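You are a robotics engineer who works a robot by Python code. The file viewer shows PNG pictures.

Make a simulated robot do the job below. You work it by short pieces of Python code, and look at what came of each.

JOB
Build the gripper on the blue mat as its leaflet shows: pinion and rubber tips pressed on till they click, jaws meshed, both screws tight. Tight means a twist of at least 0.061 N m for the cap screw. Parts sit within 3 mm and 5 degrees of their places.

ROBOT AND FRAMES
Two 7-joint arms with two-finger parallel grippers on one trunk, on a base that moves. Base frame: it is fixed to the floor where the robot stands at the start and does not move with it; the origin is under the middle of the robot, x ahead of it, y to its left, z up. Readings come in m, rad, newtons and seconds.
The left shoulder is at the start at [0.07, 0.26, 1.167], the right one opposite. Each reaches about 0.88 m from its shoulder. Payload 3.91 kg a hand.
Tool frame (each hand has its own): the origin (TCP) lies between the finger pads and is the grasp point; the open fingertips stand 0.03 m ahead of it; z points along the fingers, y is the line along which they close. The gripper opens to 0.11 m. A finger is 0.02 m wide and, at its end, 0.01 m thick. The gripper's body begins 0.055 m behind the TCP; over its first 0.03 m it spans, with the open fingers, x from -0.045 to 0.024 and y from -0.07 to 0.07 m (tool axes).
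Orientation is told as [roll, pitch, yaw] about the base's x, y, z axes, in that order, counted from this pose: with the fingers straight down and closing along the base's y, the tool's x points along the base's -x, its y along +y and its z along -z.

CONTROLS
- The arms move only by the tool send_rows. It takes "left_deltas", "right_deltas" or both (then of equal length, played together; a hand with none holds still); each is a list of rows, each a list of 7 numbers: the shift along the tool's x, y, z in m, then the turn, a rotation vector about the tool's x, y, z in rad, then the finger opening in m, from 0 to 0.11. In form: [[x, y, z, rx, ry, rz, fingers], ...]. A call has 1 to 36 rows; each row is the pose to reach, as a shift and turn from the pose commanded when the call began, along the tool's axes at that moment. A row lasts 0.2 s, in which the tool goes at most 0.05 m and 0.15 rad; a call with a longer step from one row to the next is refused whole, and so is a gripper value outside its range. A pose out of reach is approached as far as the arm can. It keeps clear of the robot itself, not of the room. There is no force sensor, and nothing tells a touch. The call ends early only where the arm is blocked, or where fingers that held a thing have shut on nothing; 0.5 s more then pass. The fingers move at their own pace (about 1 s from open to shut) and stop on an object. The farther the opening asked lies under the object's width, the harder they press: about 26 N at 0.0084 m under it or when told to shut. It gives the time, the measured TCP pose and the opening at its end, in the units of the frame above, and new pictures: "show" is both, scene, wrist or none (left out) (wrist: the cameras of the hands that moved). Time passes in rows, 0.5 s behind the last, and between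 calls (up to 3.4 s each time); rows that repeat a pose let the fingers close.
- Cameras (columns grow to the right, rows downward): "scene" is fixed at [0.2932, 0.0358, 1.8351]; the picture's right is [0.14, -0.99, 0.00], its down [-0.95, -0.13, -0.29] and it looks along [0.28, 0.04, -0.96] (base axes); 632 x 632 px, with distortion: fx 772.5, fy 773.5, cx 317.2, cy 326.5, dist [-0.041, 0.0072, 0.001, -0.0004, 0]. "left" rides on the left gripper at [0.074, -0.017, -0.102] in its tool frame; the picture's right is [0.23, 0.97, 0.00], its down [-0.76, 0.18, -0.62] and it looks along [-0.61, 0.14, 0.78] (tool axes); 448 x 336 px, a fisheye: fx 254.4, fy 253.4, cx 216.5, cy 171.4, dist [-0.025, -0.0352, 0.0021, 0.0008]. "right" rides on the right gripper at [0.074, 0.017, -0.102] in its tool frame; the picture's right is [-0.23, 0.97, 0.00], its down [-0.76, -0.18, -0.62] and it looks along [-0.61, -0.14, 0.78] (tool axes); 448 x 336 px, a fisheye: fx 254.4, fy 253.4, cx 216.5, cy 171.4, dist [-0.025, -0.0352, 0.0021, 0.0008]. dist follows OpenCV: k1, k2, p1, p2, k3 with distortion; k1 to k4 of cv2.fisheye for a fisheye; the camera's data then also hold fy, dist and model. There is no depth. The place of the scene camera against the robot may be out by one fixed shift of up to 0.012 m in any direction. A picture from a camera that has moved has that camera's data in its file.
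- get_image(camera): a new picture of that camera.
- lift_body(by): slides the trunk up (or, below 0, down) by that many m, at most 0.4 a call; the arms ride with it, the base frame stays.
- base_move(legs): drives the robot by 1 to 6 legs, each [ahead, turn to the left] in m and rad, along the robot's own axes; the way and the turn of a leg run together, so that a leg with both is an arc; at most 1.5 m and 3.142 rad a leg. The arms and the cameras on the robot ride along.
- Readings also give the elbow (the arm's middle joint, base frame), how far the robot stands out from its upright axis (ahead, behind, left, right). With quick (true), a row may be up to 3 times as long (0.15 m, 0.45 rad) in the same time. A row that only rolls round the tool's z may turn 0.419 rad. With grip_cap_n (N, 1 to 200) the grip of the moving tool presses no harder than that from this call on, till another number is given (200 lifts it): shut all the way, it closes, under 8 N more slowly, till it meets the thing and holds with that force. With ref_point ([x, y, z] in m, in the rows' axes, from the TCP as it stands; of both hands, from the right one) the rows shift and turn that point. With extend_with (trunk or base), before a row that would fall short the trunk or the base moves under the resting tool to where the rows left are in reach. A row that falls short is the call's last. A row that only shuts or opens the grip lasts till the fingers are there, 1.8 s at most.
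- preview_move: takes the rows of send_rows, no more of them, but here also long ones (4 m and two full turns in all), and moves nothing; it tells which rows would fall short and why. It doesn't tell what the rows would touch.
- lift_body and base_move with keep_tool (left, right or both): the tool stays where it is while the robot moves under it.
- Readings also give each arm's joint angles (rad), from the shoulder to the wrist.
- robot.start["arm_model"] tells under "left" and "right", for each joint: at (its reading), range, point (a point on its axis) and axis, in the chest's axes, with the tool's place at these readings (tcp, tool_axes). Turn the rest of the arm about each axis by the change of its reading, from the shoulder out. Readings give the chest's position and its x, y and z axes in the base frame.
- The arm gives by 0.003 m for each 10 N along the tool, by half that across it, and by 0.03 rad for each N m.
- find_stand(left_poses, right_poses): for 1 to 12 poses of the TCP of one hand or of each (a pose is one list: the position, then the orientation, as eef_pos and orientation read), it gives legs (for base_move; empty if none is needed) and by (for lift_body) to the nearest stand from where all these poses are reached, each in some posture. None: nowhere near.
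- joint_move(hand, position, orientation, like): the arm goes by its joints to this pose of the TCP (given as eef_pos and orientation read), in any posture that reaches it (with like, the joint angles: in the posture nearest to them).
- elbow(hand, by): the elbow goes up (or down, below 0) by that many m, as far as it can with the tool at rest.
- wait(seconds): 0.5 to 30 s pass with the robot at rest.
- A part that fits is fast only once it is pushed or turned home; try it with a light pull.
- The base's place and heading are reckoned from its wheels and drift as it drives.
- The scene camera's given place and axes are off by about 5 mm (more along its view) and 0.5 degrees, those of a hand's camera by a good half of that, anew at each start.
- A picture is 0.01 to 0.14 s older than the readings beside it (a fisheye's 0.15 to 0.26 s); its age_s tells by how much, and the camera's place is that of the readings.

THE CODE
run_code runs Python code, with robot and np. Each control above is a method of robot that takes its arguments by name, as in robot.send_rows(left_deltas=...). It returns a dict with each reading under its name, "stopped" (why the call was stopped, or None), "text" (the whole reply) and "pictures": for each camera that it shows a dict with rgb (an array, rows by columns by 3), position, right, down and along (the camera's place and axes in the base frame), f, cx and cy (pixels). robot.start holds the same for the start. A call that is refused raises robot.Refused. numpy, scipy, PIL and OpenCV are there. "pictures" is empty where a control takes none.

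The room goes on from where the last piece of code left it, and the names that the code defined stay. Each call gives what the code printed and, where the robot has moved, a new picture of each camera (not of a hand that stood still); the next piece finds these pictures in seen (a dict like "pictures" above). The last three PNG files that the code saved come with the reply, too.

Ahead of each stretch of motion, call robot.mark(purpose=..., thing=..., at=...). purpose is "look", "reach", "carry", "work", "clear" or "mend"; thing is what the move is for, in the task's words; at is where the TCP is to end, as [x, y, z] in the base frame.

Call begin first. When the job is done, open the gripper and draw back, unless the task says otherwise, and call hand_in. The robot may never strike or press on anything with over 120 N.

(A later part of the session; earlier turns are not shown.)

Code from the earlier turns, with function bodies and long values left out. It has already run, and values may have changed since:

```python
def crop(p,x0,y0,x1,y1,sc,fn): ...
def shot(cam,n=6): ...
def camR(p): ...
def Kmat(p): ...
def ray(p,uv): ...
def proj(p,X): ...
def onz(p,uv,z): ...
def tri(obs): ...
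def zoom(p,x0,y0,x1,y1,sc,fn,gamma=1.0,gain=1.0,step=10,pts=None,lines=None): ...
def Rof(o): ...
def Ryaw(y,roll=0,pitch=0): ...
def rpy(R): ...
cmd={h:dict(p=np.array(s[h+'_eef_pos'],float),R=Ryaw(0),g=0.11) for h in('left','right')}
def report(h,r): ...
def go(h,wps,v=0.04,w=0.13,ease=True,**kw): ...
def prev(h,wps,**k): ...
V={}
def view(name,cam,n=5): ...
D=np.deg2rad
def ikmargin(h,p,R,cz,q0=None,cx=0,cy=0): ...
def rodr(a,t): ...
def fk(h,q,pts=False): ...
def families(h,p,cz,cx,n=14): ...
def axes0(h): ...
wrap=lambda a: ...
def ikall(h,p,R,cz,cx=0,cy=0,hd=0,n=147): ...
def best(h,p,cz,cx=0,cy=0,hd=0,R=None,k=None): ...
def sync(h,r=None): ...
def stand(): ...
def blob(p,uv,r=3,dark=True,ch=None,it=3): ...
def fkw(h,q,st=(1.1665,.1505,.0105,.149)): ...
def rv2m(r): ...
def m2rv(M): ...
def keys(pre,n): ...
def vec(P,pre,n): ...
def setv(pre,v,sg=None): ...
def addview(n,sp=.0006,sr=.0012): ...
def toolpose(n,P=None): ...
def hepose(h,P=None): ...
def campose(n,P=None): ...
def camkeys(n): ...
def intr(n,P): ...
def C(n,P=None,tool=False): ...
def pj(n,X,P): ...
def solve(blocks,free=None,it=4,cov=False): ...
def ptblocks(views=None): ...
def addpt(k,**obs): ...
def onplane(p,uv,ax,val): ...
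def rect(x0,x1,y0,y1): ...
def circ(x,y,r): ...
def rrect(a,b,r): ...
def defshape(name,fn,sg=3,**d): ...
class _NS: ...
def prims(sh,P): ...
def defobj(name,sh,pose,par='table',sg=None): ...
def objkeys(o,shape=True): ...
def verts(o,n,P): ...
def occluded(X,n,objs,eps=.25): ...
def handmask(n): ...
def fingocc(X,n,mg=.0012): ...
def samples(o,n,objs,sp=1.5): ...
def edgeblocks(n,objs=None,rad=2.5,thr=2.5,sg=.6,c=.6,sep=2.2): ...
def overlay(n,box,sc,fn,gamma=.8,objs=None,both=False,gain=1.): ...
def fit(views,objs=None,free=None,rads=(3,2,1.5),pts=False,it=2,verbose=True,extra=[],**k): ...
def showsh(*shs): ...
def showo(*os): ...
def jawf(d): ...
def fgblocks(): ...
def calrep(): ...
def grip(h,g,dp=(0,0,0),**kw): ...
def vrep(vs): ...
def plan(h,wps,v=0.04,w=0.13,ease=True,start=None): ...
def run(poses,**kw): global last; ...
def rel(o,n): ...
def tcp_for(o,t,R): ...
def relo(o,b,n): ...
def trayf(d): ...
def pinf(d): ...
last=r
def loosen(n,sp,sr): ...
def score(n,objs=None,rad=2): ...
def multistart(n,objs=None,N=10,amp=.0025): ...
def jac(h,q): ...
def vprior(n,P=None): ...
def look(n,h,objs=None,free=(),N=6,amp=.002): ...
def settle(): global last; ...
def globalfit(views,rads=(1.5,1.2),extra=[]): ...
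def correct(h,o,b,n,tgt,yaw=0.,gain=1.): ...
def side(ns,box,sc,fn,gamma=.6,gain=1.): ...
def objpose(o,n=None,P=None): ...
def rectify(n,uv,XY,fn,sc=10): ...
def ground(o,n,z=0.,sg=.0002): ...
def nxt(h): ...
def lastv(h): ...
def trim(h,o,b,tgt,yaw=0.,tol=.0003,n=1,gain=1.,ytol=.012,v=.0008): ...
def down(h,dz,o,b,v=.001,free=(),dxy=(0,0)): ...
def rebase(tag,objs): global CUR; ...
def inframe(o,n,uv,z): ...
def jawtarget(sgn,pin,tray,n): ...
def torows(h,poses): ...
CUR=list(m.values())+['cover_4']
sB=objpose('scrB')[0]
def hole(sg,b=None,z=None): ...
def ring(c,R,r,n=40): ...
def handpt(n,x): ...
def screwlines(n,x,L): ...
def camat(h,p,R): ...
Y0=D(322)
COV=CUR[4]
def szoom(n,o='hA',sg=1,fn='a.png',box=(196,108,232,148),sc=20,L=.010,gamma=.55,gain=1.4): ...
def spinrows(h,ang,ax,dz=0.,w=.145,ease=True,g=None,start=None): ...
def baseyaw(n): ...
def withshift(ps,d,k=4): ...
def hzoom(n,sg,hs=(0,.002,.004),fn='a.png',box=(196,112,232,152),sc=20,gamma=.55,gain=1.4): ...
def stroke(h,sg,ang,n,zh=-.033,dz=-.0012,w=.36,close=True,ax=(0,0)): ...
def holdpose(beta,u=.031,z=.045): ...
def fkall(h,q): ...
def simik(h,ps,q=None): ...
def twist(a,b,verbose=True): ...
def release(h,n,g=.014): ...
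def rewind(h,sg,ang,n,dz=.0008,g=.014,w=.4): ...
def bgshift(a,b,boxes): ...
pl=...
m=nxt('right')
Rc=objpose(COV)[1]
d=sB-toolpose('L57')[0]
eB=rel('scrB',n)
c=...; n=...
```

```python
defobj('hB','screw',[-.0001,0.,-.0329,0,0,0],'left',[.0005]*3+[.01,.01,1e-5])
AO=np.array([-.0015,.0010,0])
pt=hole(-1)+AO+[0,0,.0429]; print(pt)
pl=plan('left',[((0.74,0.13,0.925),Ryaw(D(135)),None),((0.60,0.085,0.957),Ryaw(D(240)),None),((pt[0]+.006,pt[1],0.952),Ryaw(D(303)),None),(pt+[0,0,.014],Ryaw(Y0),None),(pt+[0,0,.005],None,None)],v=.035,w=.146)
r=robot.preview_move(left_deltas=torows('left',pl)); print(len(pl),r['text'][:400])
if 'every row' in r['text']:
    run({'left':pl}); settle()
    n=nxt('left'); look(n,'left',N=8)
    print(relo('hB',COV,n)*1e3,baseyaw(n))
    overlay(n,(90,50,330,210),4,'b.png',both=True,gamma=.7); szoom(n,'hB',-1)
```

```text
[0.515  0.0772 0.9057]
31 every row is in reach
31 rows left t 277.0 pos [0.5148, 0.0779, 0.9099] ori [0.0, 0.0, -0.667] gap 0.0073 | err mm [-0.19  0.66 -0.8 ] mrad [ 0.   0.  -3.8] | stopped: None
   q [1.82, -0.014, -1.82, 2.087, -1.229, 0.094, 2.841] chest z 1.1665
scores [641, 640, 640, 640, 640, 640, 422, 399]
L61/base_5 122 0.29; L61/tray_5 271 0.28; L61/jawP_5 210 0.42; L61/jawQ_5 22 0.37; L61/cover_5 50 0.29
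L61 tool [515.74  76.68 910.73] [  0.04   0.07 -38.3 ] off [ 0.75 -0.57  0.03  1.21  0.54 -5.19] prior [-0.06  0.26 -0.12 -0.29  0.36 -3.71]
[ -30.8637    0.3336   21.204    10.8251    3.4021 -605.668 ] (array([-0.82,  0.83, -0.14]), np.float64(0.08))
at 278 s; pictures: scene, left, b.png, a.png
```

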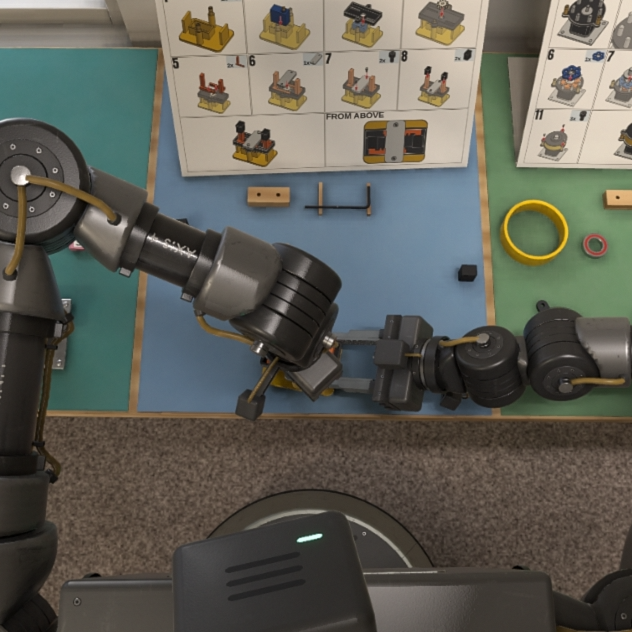

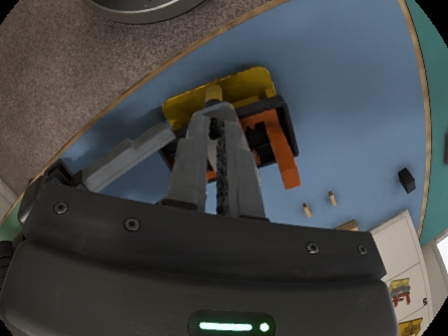

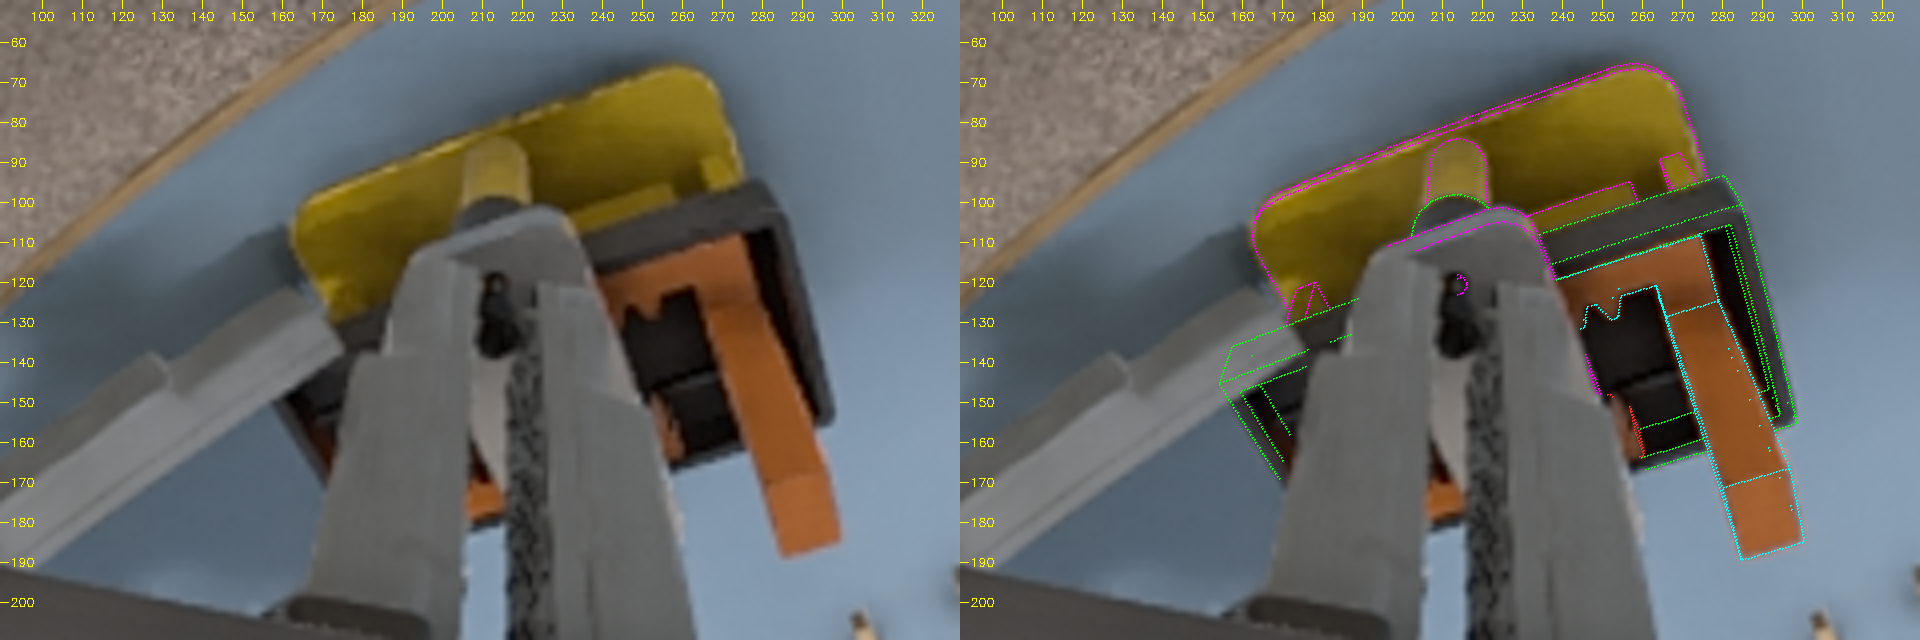

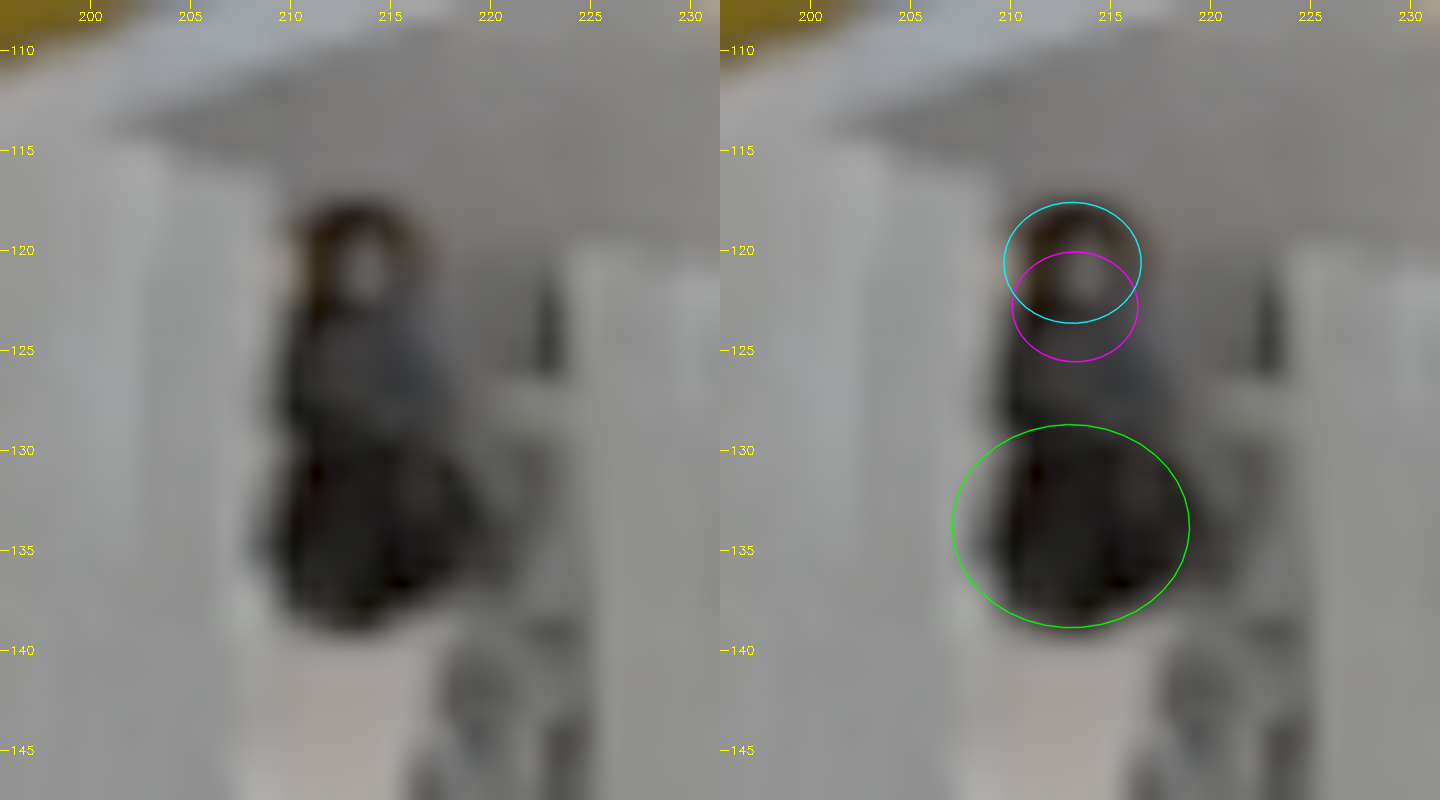

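```python
e=trim('left','hB',COV,np.array([-.0299,0,.0175]),yaw=relo('hB',COV,'L61')[5],n=1,ytol=.1,v=.0012)
szoom(lastv('left'),'hB',-1)
```

```text
4 rows left t 278.5 pos [0.5159, 0.0777, 0.9056] ori [0.0, 0.0, -0.668] gap 0.0073 | err mm [-0.03  0.88 -1.4 ] mrad [ 0.   0.  -4.8] | stopped: None
   q [1.812, -0.016, -1.827, 2.084, -1.229, 0.086, 2.836] chest z 1.1665
scores [636, 634, 632]
L62/base_5 119 0.30; L62/tray_5 281 0.29; L62/jawP_5 197 0.38; L62/jawQ_5 13 0.30; L62/cover_5 43 0.24
L62 tool [516.34  76.4  906.6 ] [  0.02   0.03 -38.37] off [ 0.41 -0.41 -0.4   0.6   0.11 -6.45] prior [ 0.26  0.79 -0.66  1.15 -0.76 -3.13]
  -> [ -30.2403    0.1188   17.0697   10.2426    2.9321 -606.9181]
at 279 s; pictures: scene, left, a.png
```

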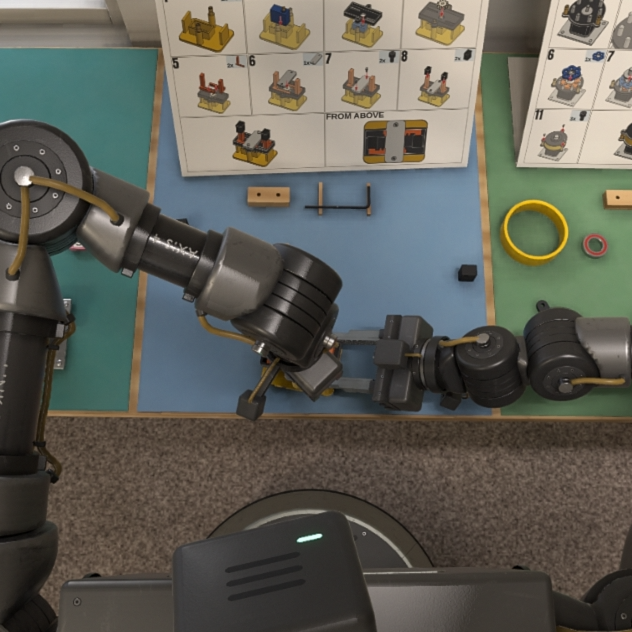

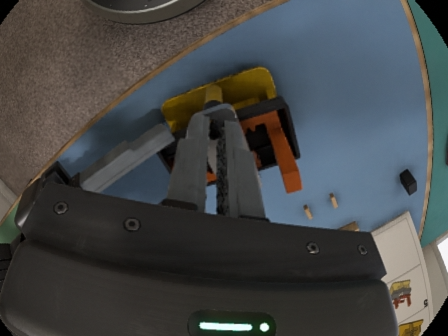

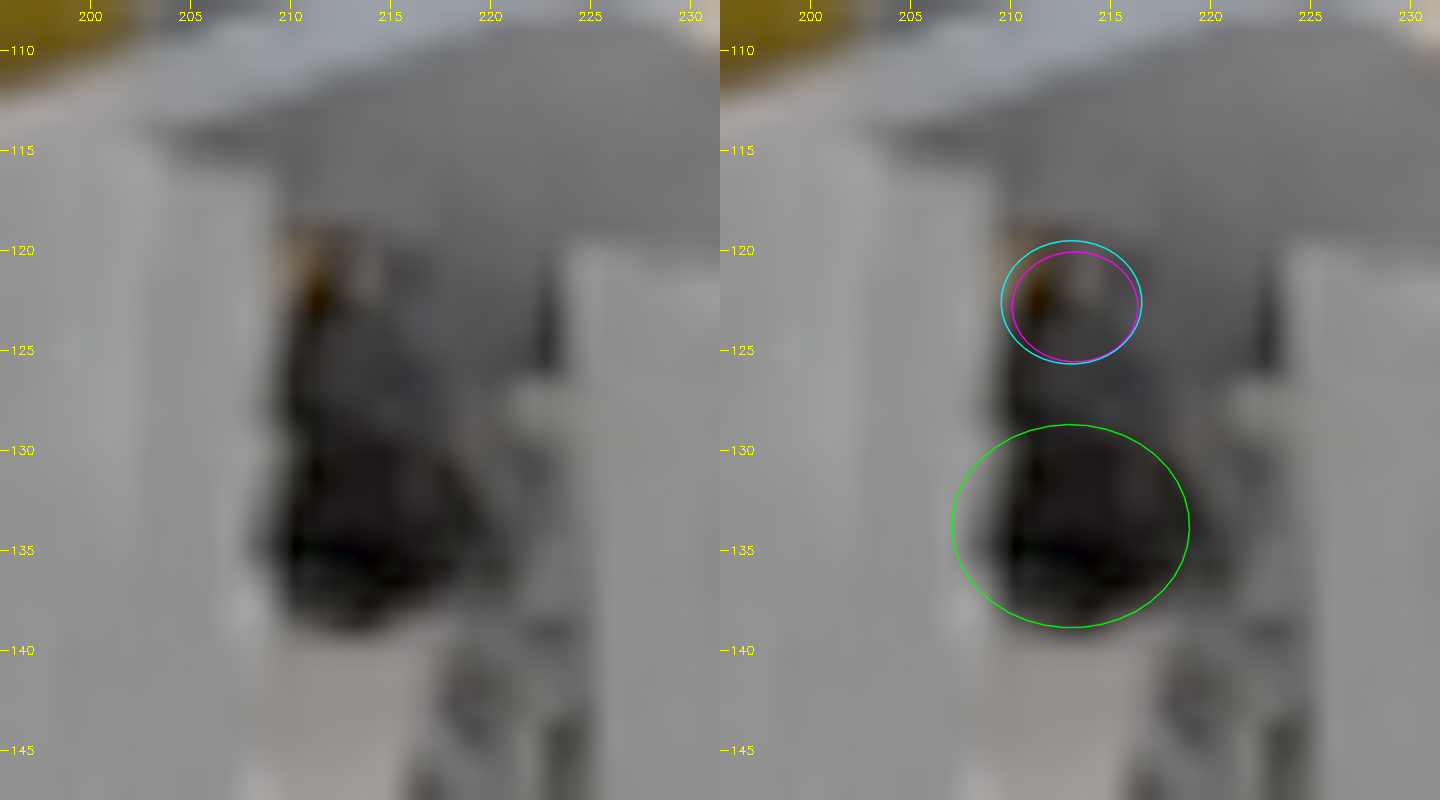

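```python
e=down('left',.0078,'hB',COV,v=.0012,dxy=(.0003,0)); szoom(lastv('left'),'hB',-1)
```

```text
7 rows left t 280.6 pos [0.516, 0.0747, 0.8991] ori [0.0, -0.002, -0.668] gap 0.0073 | err mm [-0.23 -2.12 -0.1 ] mrad [-1.2 -1.6 -4.8] | stopped: None
   q [1.796, -0.019, -1.838, 2.077, -1.225, 0.066, 2.831] chest z 1.1665
scores [638, 637, 637]
L63/base_5 138 0.29; L63/tray_5 267 0.28; L63/jawP_5 182 0.31; L63/jawQ_5 18 0.27; L63/cover_5 40 0.38
L63 tool [516.73  75.78 899.29] [  0.12  -0.05 -38.24] off [ 0.49 -1.03  0.09  1.23 -1.96 -4.2 ] prior [-0.01 -0.3   0.31 -1.52 -2.97 -2.1 ]
  -> [ -29.7719   -0.3801    9.7566   10.9887    0.8999 -604.6728]
at 281 s; pictures: scene, left, a.png
```

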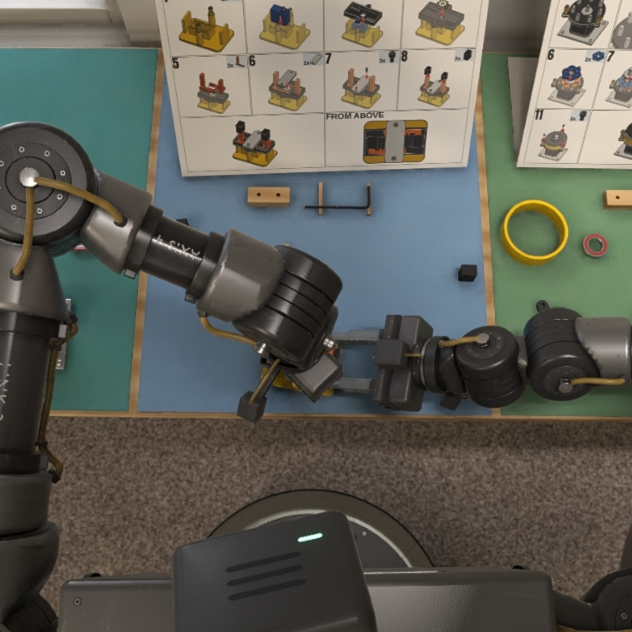

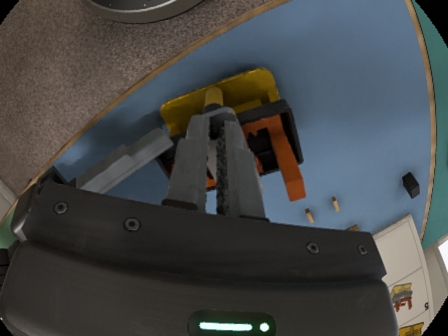

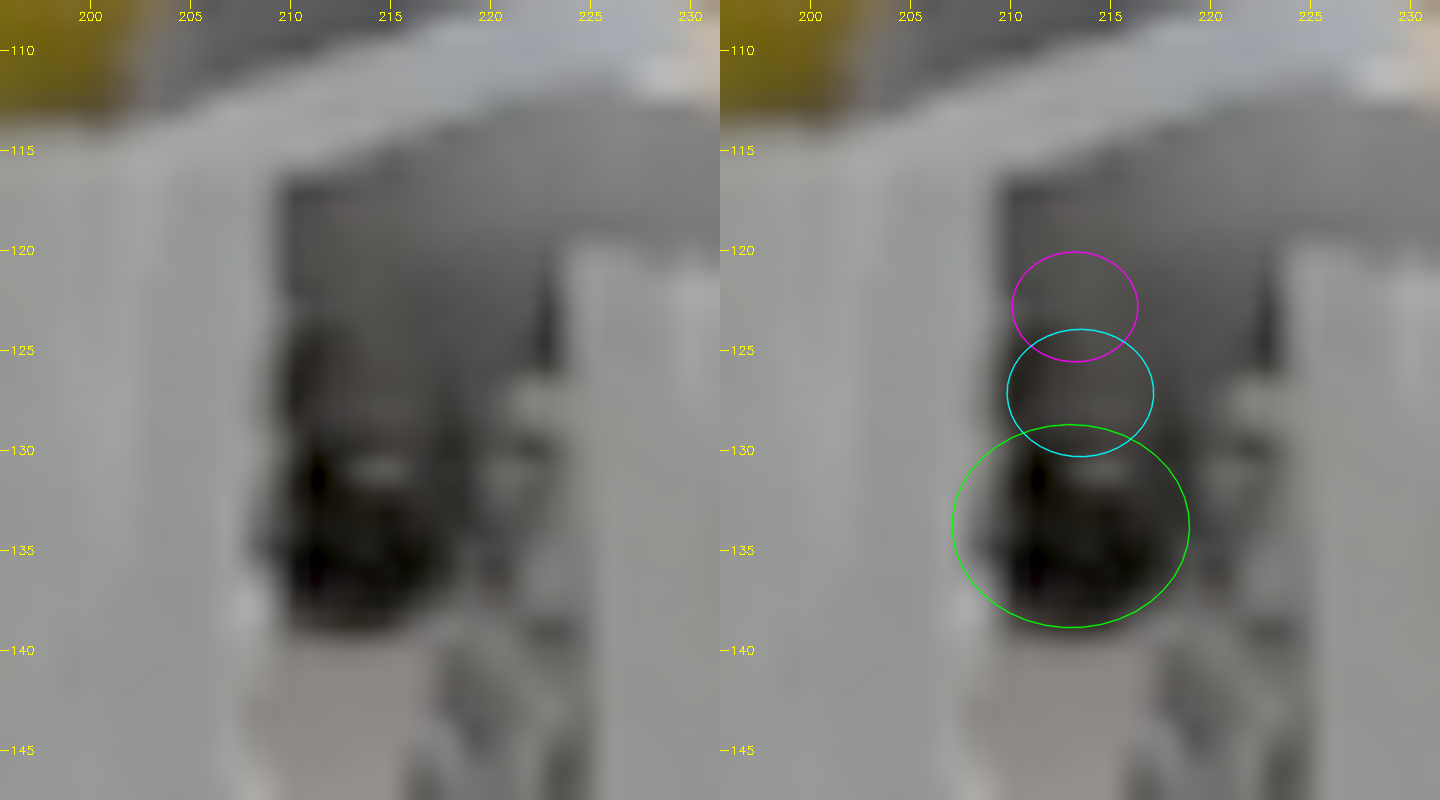

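```python
robot.mark(purpose='work',thing='second cap screw',at=[float(x) for x in cmd['left']['p']])
A2=D(322)
r=robot.preview_move(left_deltas=torows('left',spinrows('left',-A2,(0,0),dz=-.0015,w=.3))); print(r['text'][:300])
if 'every row' in r['text']:
    n=stroke('left',-1,A2,'L63',dz=-.0015,w=.3,close=False); print(relo('hB',COV,n)*1e3)
    overlay(n,(90,50,330,210),4,'b.png',both=True,gamma=.7)
    if score(n,CUR)>450 and np.linalg.norm((hole(-1)-toolpose(n)[0])[:2])<.002:
        n=rewind('left',-1,A2,n,dz=-.0003); hzoom(n,-1)
```

```text
every row is in reach
21 rows left t 285.6 pos [0.5166, 0.0771, 0.897] ori [-0.002, -0.004, -0.002] gap 0.0073 | err mm [ 0.37  0.28 -0.7 ] mrad [-2. -4. -2.] | stopped: None
   q [2.025, -0.117, -2.122, 2.094, -0.84, 0.117, -2.737] chest z 1.1652
scores [644, 644, 638, 612, 441, 323]
L64/base_5 102 0.42; L64/tray_5 318 0.31; L64/jawP_5 38 0.30; L64/jawQ_5 154 0.28; L64/cover_5 56 0.21
L64 tool [517.43  76.09 897.3 ] [-0.17 -0.14  0.05] off [ 1.19 -0.72 -0.4  -2.89 -2.38  0.95] prior [ 0.38  0.27  0.36 -1.13 -4.27  1.15]
hole in hand [ -1.02   0.25 -34.5 ] (array([-0.82,  0.99,  0.76]), np.float64(0.01))
[-29.0916  -0.2027   7.7669   6.913    0.2259  63.7118]
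17 rows left t 290.3 pos [0.5154, 0.077, 0.8975] ori [0.002, -0.003, -0.657] gap 0.0142 | err mm [0.11 0.03 0.1 ] mrad [-0.3 -3.6  6.2] | stopped: None
   q [1.789, -0.019, -1.836, 2.079, -1.23, 0.058, 2.843] chest z 1.1676
scores [595, 595, 595, 595, 405, 360]
L65/base_5 129 0.28; L65/tray_5 236 0.28; L65/jawP_5 165 0.38; L65/jawQ_5 24 0.26; L65/cover_5 72 0.36
L65 tool [515.96  76.02 898.2 ] [  0.09  -0.2  -37.77] off [ 0.66 -0.94  0.8  -0.91 -3.62  3.96] prior [ 0.53  0.14  0.98 -0.5  -4.3   3.84]
hole in hand [  0.16   0.45 -35.4 ] (array([-0.13,  1.08,  0.18]), np.float64(-0.01))
at 291 s; pictures: scene, left, b.png, a.png
```

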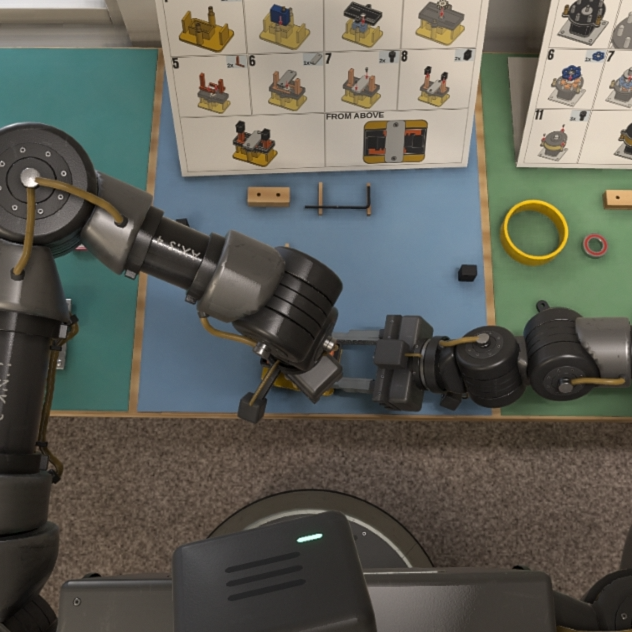

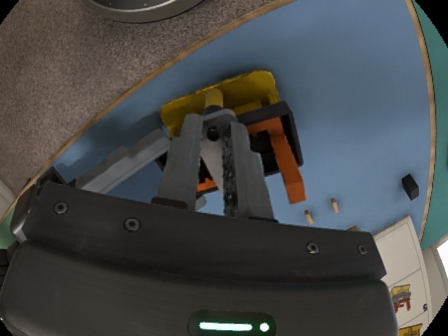

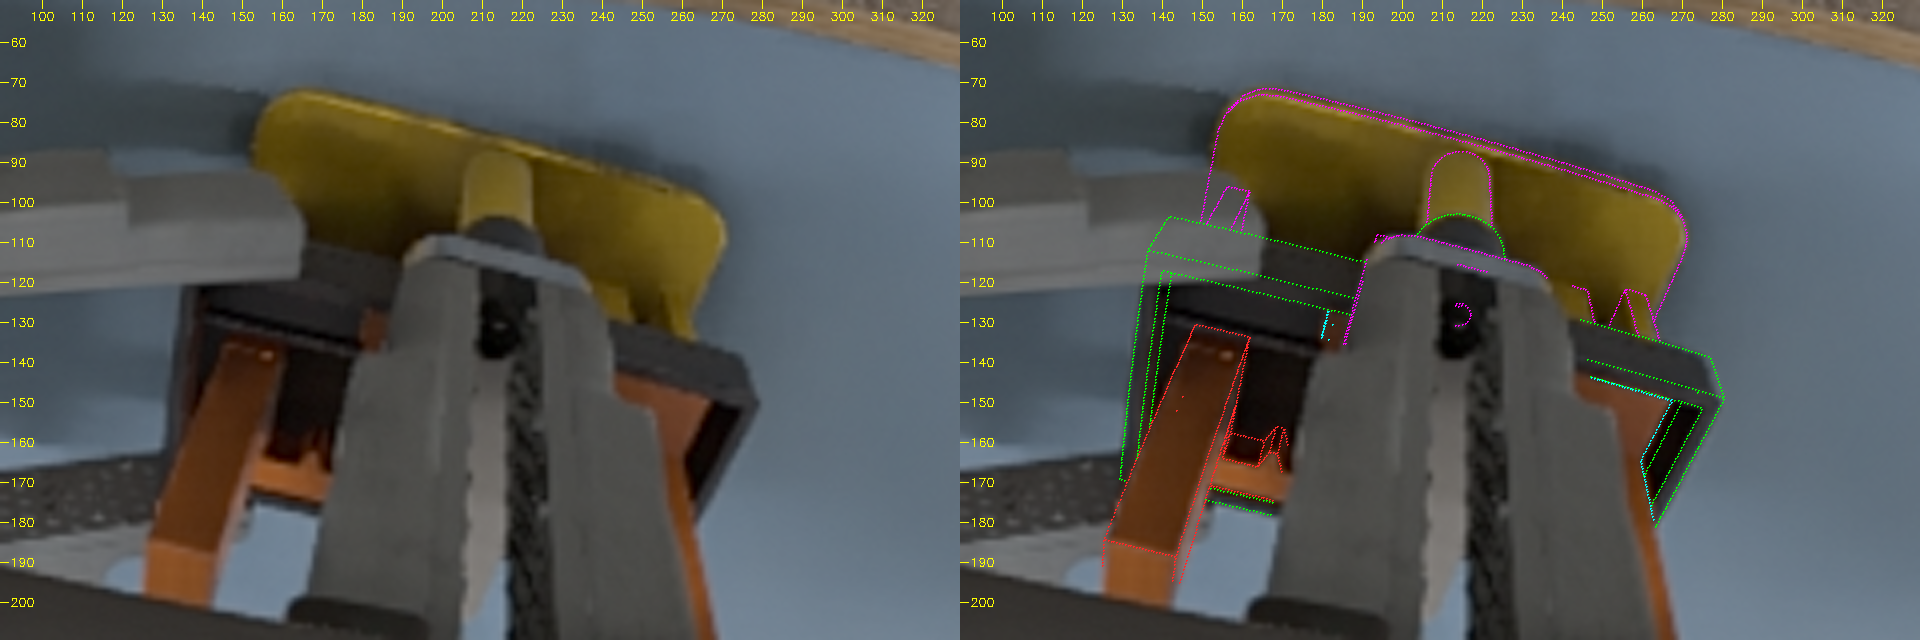

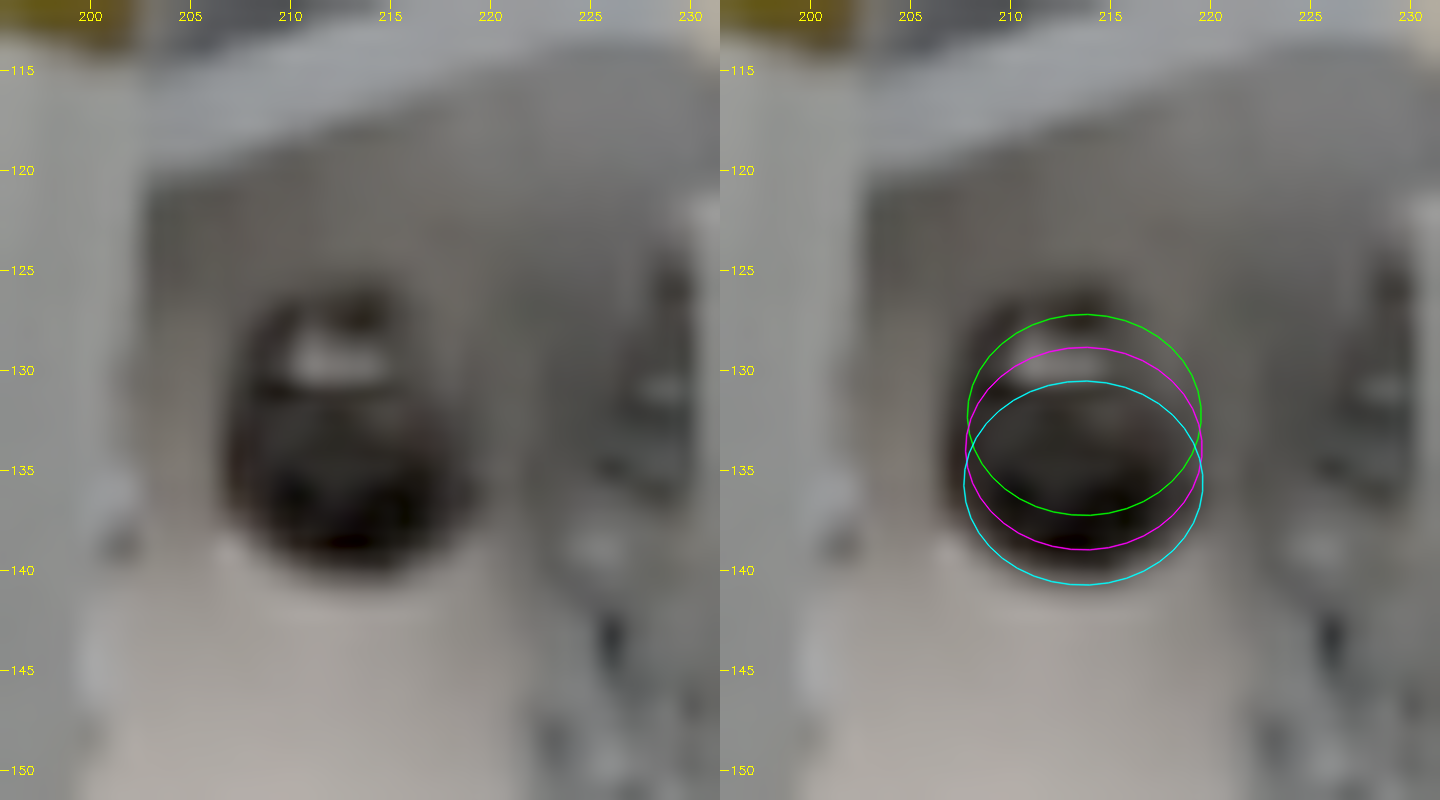

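```python
n='L65'
for i,fn in enumerate(['b.png','a.png']):
    n=stroke('left',-1,A2,n,zh=-.0338+.0005*i,dz=-.0008,w=.36)
    assert score(n,CUR)>400 and np.linalg.norm((hole(-1)-toolpose(n)[0])[:2])<.0025
    n=rewind('left',-1,A2,n,dz=0.); hzoom(n,-1,fn=fn)
    assert score(n,CUR)>400 and np.linalg.norm((hole(-1)-toolpose(n)[0])[:2])<.0025
```

```text
20 rows left t 295.3 pos [0.5151, 0.0773, 0.896] ori [0.004, -0.001, -0.003] gap 0.007 | err mm [-0.72  0.11  0.99] mrad [ 4. -1. -3.] | stopped: None
   q [2.016, -0.122, -2.124, 2.089, -0.843, 0.115, -2.74] chest z 1.1675
scores [548, 547, 542, 532, 526, 335]
L66/base_5 102 0.49; L66/tray_5 317 0.33; L66/jawP_5 26 0.23; L66/jawQ_5 148 0.32; L66/cover_5 35 0.29
L66 tool [516.23  75.95 895.11] [ 0.12  0.01 -0.04] off [ 0.41 -1.23  0.11  2.17  0.23 -0.68] prior [-0.02  0.5   0.64  4.44 -1.21 -3.14]
hole in hand [  0.26   0.22 -32.31] (array([-0.43,  1.73,  0.53]), np.float64(-0.14))
17 rows left t 299.8 pos [0.5152, 0.0773, 0.8958] ori [0.001, 0.003, -0.655] gap 0.0139 | err mm [-0.88 -0.18  0.79] mrad [2.6 1.8 8.2] | stopped: None
   q [1.785, -0.023, -1.847, 2.07, -1.225, 0.059, 2.836] chest z 1.1676
scores [589, 588, 588, 585, 314, 283]
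L67/base_5 133 0.35; L67/tray_5 248 0.28; L67/jawP_5 157 0.38; L67/jawQ_5 24 0.26; L67/cover_5 65 0.40
L67 tool [516.56  76.39 895.21] [  0.04   0.14 -37.75] off [ 0.48 -1.09  0.2   2.06  1.46  4.35] prior [-0.24  0.14  0.32  2.6   2.47  3.8 ]
hole in hand [  0.11  -0.18 -32.41] (array([-0.72,  1.23,  0.12]), np.float64(-0.03))
20 rows left t 304.7 pos [0.515, 0.0774, 0.8959] ori [0.002, -0.007, 0.0] gap 0.0073 | err mm [-1.    0.07  0.8 ] mrad [ 2. -7.  0.] | stopped: None
   q [2.014, -0.119, -2.119, 2.096, -0.85, 0.106, -2.733] chest z 1.1669
scores [622, 564, 430, 395, 323, 256]
L68/base_5 104 0.47; L68/tray_5 324 0.30; L68/jawP_5 33 0.23; L68/jawQ_5 146 0.27; L68/cover_5 39 0.34
L68 tool [516.49  76.14 894.86] [-0.02 -0.36  0.1 ] off [ 0.49 -1.2  -0.24 -0.43 -6.27  1.82] prior [-0.22  0.37  0.7   2.05 -6.86  0.57]
hole in hand [ -0.21   0.12 -32.05] (array([-0.71,  1.57,  0.95]), np.float64(-0.07))
17 rows left t 309.2 pos [0.5159, 0.0782, 0.895] ori [0.0, 0.001, -0.66] gap 0.0141 | err mm [-0.1   0.76 -0.1 ] mrad [0.6 0.8 3.2] | stopped: None
   q [1.787, -0.017, -1.847, 2.073, -1.223, 0.058, 2.833] chest z 1.1669
scores [653, 653, 651, 496, 402, 286]
L69/base_5 128 0.25; L69/tray_5 234 0.32; L69/jawP_5 234 0.38; L69/jawQ_5 22 0.19; L69/cover_5 67 0.35
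L69 tool [517.31  77.49 895.29] [ -0.09  -0.02 -37.88] off [ 1.32  0.05  0.18 -1.48  0.6   2.14] prior [ 0.47  0.95  0.39  0.09 -0.22  3.44]
hole in hand [  0.09  -1.44 -32.49] (array([-0.85,  0.91,  0.2 ]), np.float64(0.07))
at 310 s; pictures: scene, left, b.png, a.png
```

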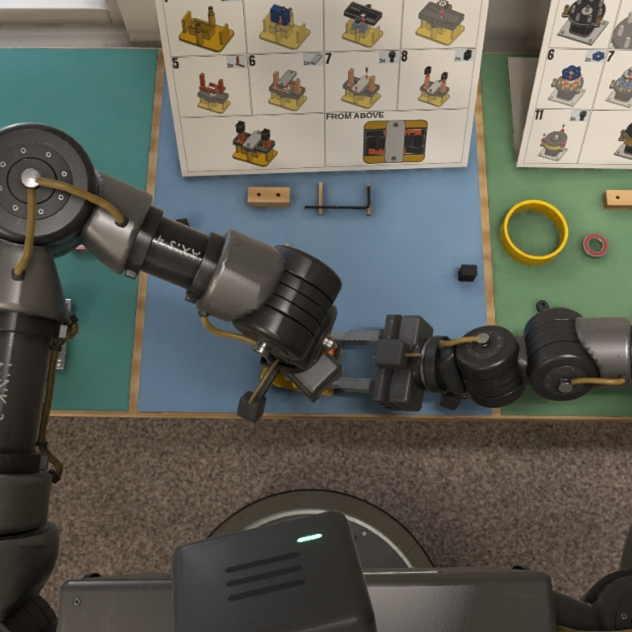

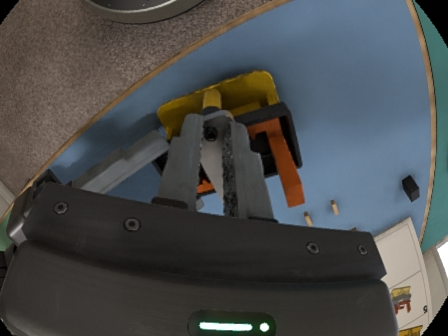

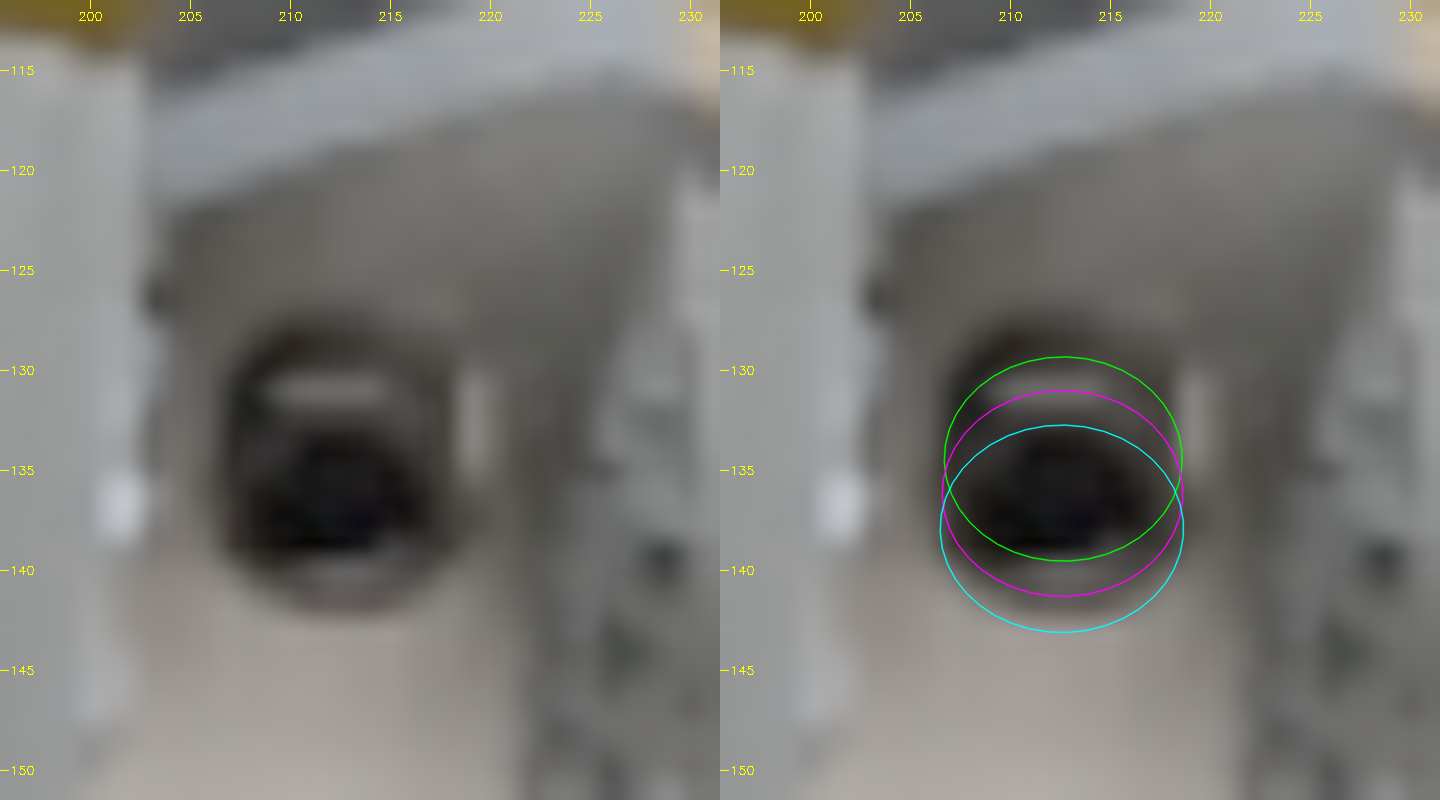

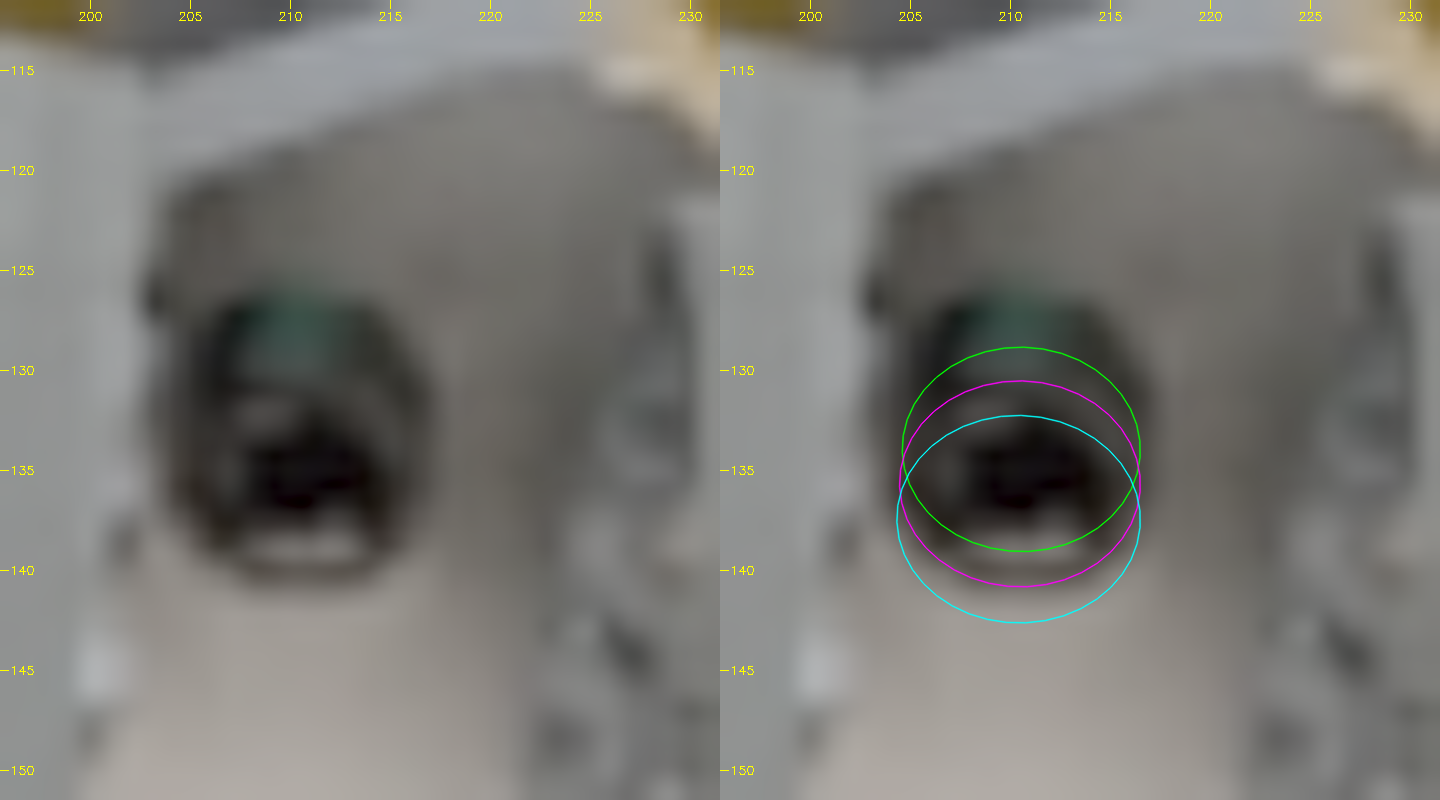

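```python
n=stroke('left',-1,A2,'L69',zh=-.0330,dz=-.0004,w=.36)
k=release('left',n); hzoom(k,-1,fn='c.png'); tw=twist(n,k,False)[5]
if tw>-.0025:
    n=rewind('left',-1,A2,k,dz=0.); hzoom(n,-1,fn='b.png')
    assert score(n,CUR)>400 and np.linalg.norm((hole(-1)-toolpose(n)[0])[:2])<.0025
    n=stroke('left',-1,A2,n,zh=-.0328,dz=-.0002,w=.3)
    k=release('left',n); hzoom(k,-1,fn='a.png')
```

```text
20 rows left t 314.3 pos [0.5135, 0.0761, 0.8959] ori [0.003, -0.003, -0.006] gap 0.0071 | err mm [-1.67 -0.1   0.68] mrad [ 3. -3. -6.] | stopped: None
   q [2.018, -0.124, -2.122, 2.094, -0.845, 0.11, -2.735] chest z 1.167
scores [613, 609, 570, 368, 364, 274]
L70/base_5 100 0.45; L70/tray_5 315 0.28; L70/jawP_5 32 0.19; L70/jawQ_5 156 0.32; L70/cover_5 37 0.40
L70 tool [516.37  75.92 894.72] [ 0.13 -0.31 -0.23] off [ 1.2  -0.28 -0.5   2.22 -5.42 -4.05] prior [-0.37  0.38  0.59  3.1  -5.09 -6.15]
hole in hand [ -0.06   0.25 -31.92] (array([-1.57,  0.65,  1.09]), np.float64(-0.12))
1 rows left t 315.4 pos [0.5139, 0.0743, 0.895] ori [0.003, 0.005, 0.001] gap 0.0143 | err mm [-1.27 -1.9  -0.22] mrad [3. 5. 1.] | stopped: None
   q [2.014, -0.124, -2.121, 2.089, -0.845, 0.119, -2.733] chest z 1.167
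scores [418, 416, 414, 389]
L71/base_5 97 0.38; L71/tray_5 222 0.33; L71/jawP_5 8 0.18; L71/jawQ_5 96 0.38; L71/cover_5 53 0.43
L71 tool [515.56  74.53 894.92] [0.04 0.22 0.34] off [ 0.4  -1.67 -0.3   0.7   3.88  5.87] prior [-0.36 -1.06 -0.17  3.59  4.47  3.04]
L70 L71 237 move mm/mrad [-0.54 -1.47 -0.14 -0.97  8.87  7.55] sd [0.16 0.27 0.1  0.28 0.17 0.2 ]
16 rows left t 319.4 pos [0.5181, 0.0779, 0.8949] ori [0.002, 0.002, -0.66] gap 0.0142 | err mm [ 2.01 -0.02 -0.32] mrad [2.8 0.3 3.2] | stopped: None
   q [1.782, -0.019, -1.841, 2.068, -1.234, 0.059, 2.829] chest z 1.1672
scores [605, 605, 604, 603, 446, 436]
L72/base_5 128 0.30; L72/tray_5 239 0.36; L72/jawP_5 214 0.40; L72/jawQ_5 22 0.14; L72/cover_5 65 0.45
L72 tool [517.59  77.41 895.3 ] [  0.08   0.09 -37.88] off [ 1.5  -0.51  0.08  2.02  0.31  2.14] prior [ 1.18  0.56 -0.15  3.52 -0.08  2.25]
hole in hand [ -0.11  -1.64 -32.49] (array([-0.33,  1.07, -0.23]), np.float64(0.01))
23 rows left t 325.1 pos [0.5133, 0.0767, 0.8958] ori [-0.002, -0.001, 0.003] gap 0.0073 | err mm [-1.68 -0.06  0.48] mrad [-2. -1.  3.] | stopped: None
   q [2.011, -0.117, -2.121, 2.096, -0.846, 0.108, -2.73] chest z 1.1674
scores [537, 510, 510, 493, 398, 295]
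L73/base_5 84 0.31; L73/tray_5 294 0.31; L73/jawP_5 13 0.16; L73/jawQ_5 148 0.27; L73/cover_5 28 0.37
L73 tool [513.78  76.63 897.17] [ 0.13 -0.07  0.12] off [-1.21 -0.13  1.84  2.24 -1.23  2.05] prior [-0.74  0.76  0.21 -1.2  -0.62  3.75]
hole in hand [  2.67  -0.46 -34.37] (array([ 0.47,  0.88, -1.64]), np.float64(0.1))
1 rows left t 326.2 pos [0.5133, 0.0765, 0.8958] ori [-0.002, -0.001, 0.003] gap 0.014 | err mm [-1.68 -0.26  0.48] mrad [-2. -1.  3.] | stopped: None
   q [2.011, -0.117, -2.121, 2.096, -0.846, 0.108, -2.731] chest z 1.1674
scores [470, 469, 373, 314]
L74/base_5 92 0.50; L74/tray_5 259 0.37; L74/jawP_5 10 0.43; L74/jawQ_5 137 0.31; L74/cover_5 54 0.39
L74 tool [515.16  76.02 895.1 ] [-0.09 -0.01  0.36] off [ 0.18 -0.74 -0.22 -1.57 -0.2   6.35] prior [-0.71  0.63  0.18 -1.1  -0.61  3.74]
L73 L74 247 move mm/mrad [-0.13 -0.11 -0.03  0.15 -0.15 -0.27] sd [0.12 0.19 0.08 0.2  0.12 0.15]
at 327 s; pictures: scene, left, c.png, b.png, a.png
```

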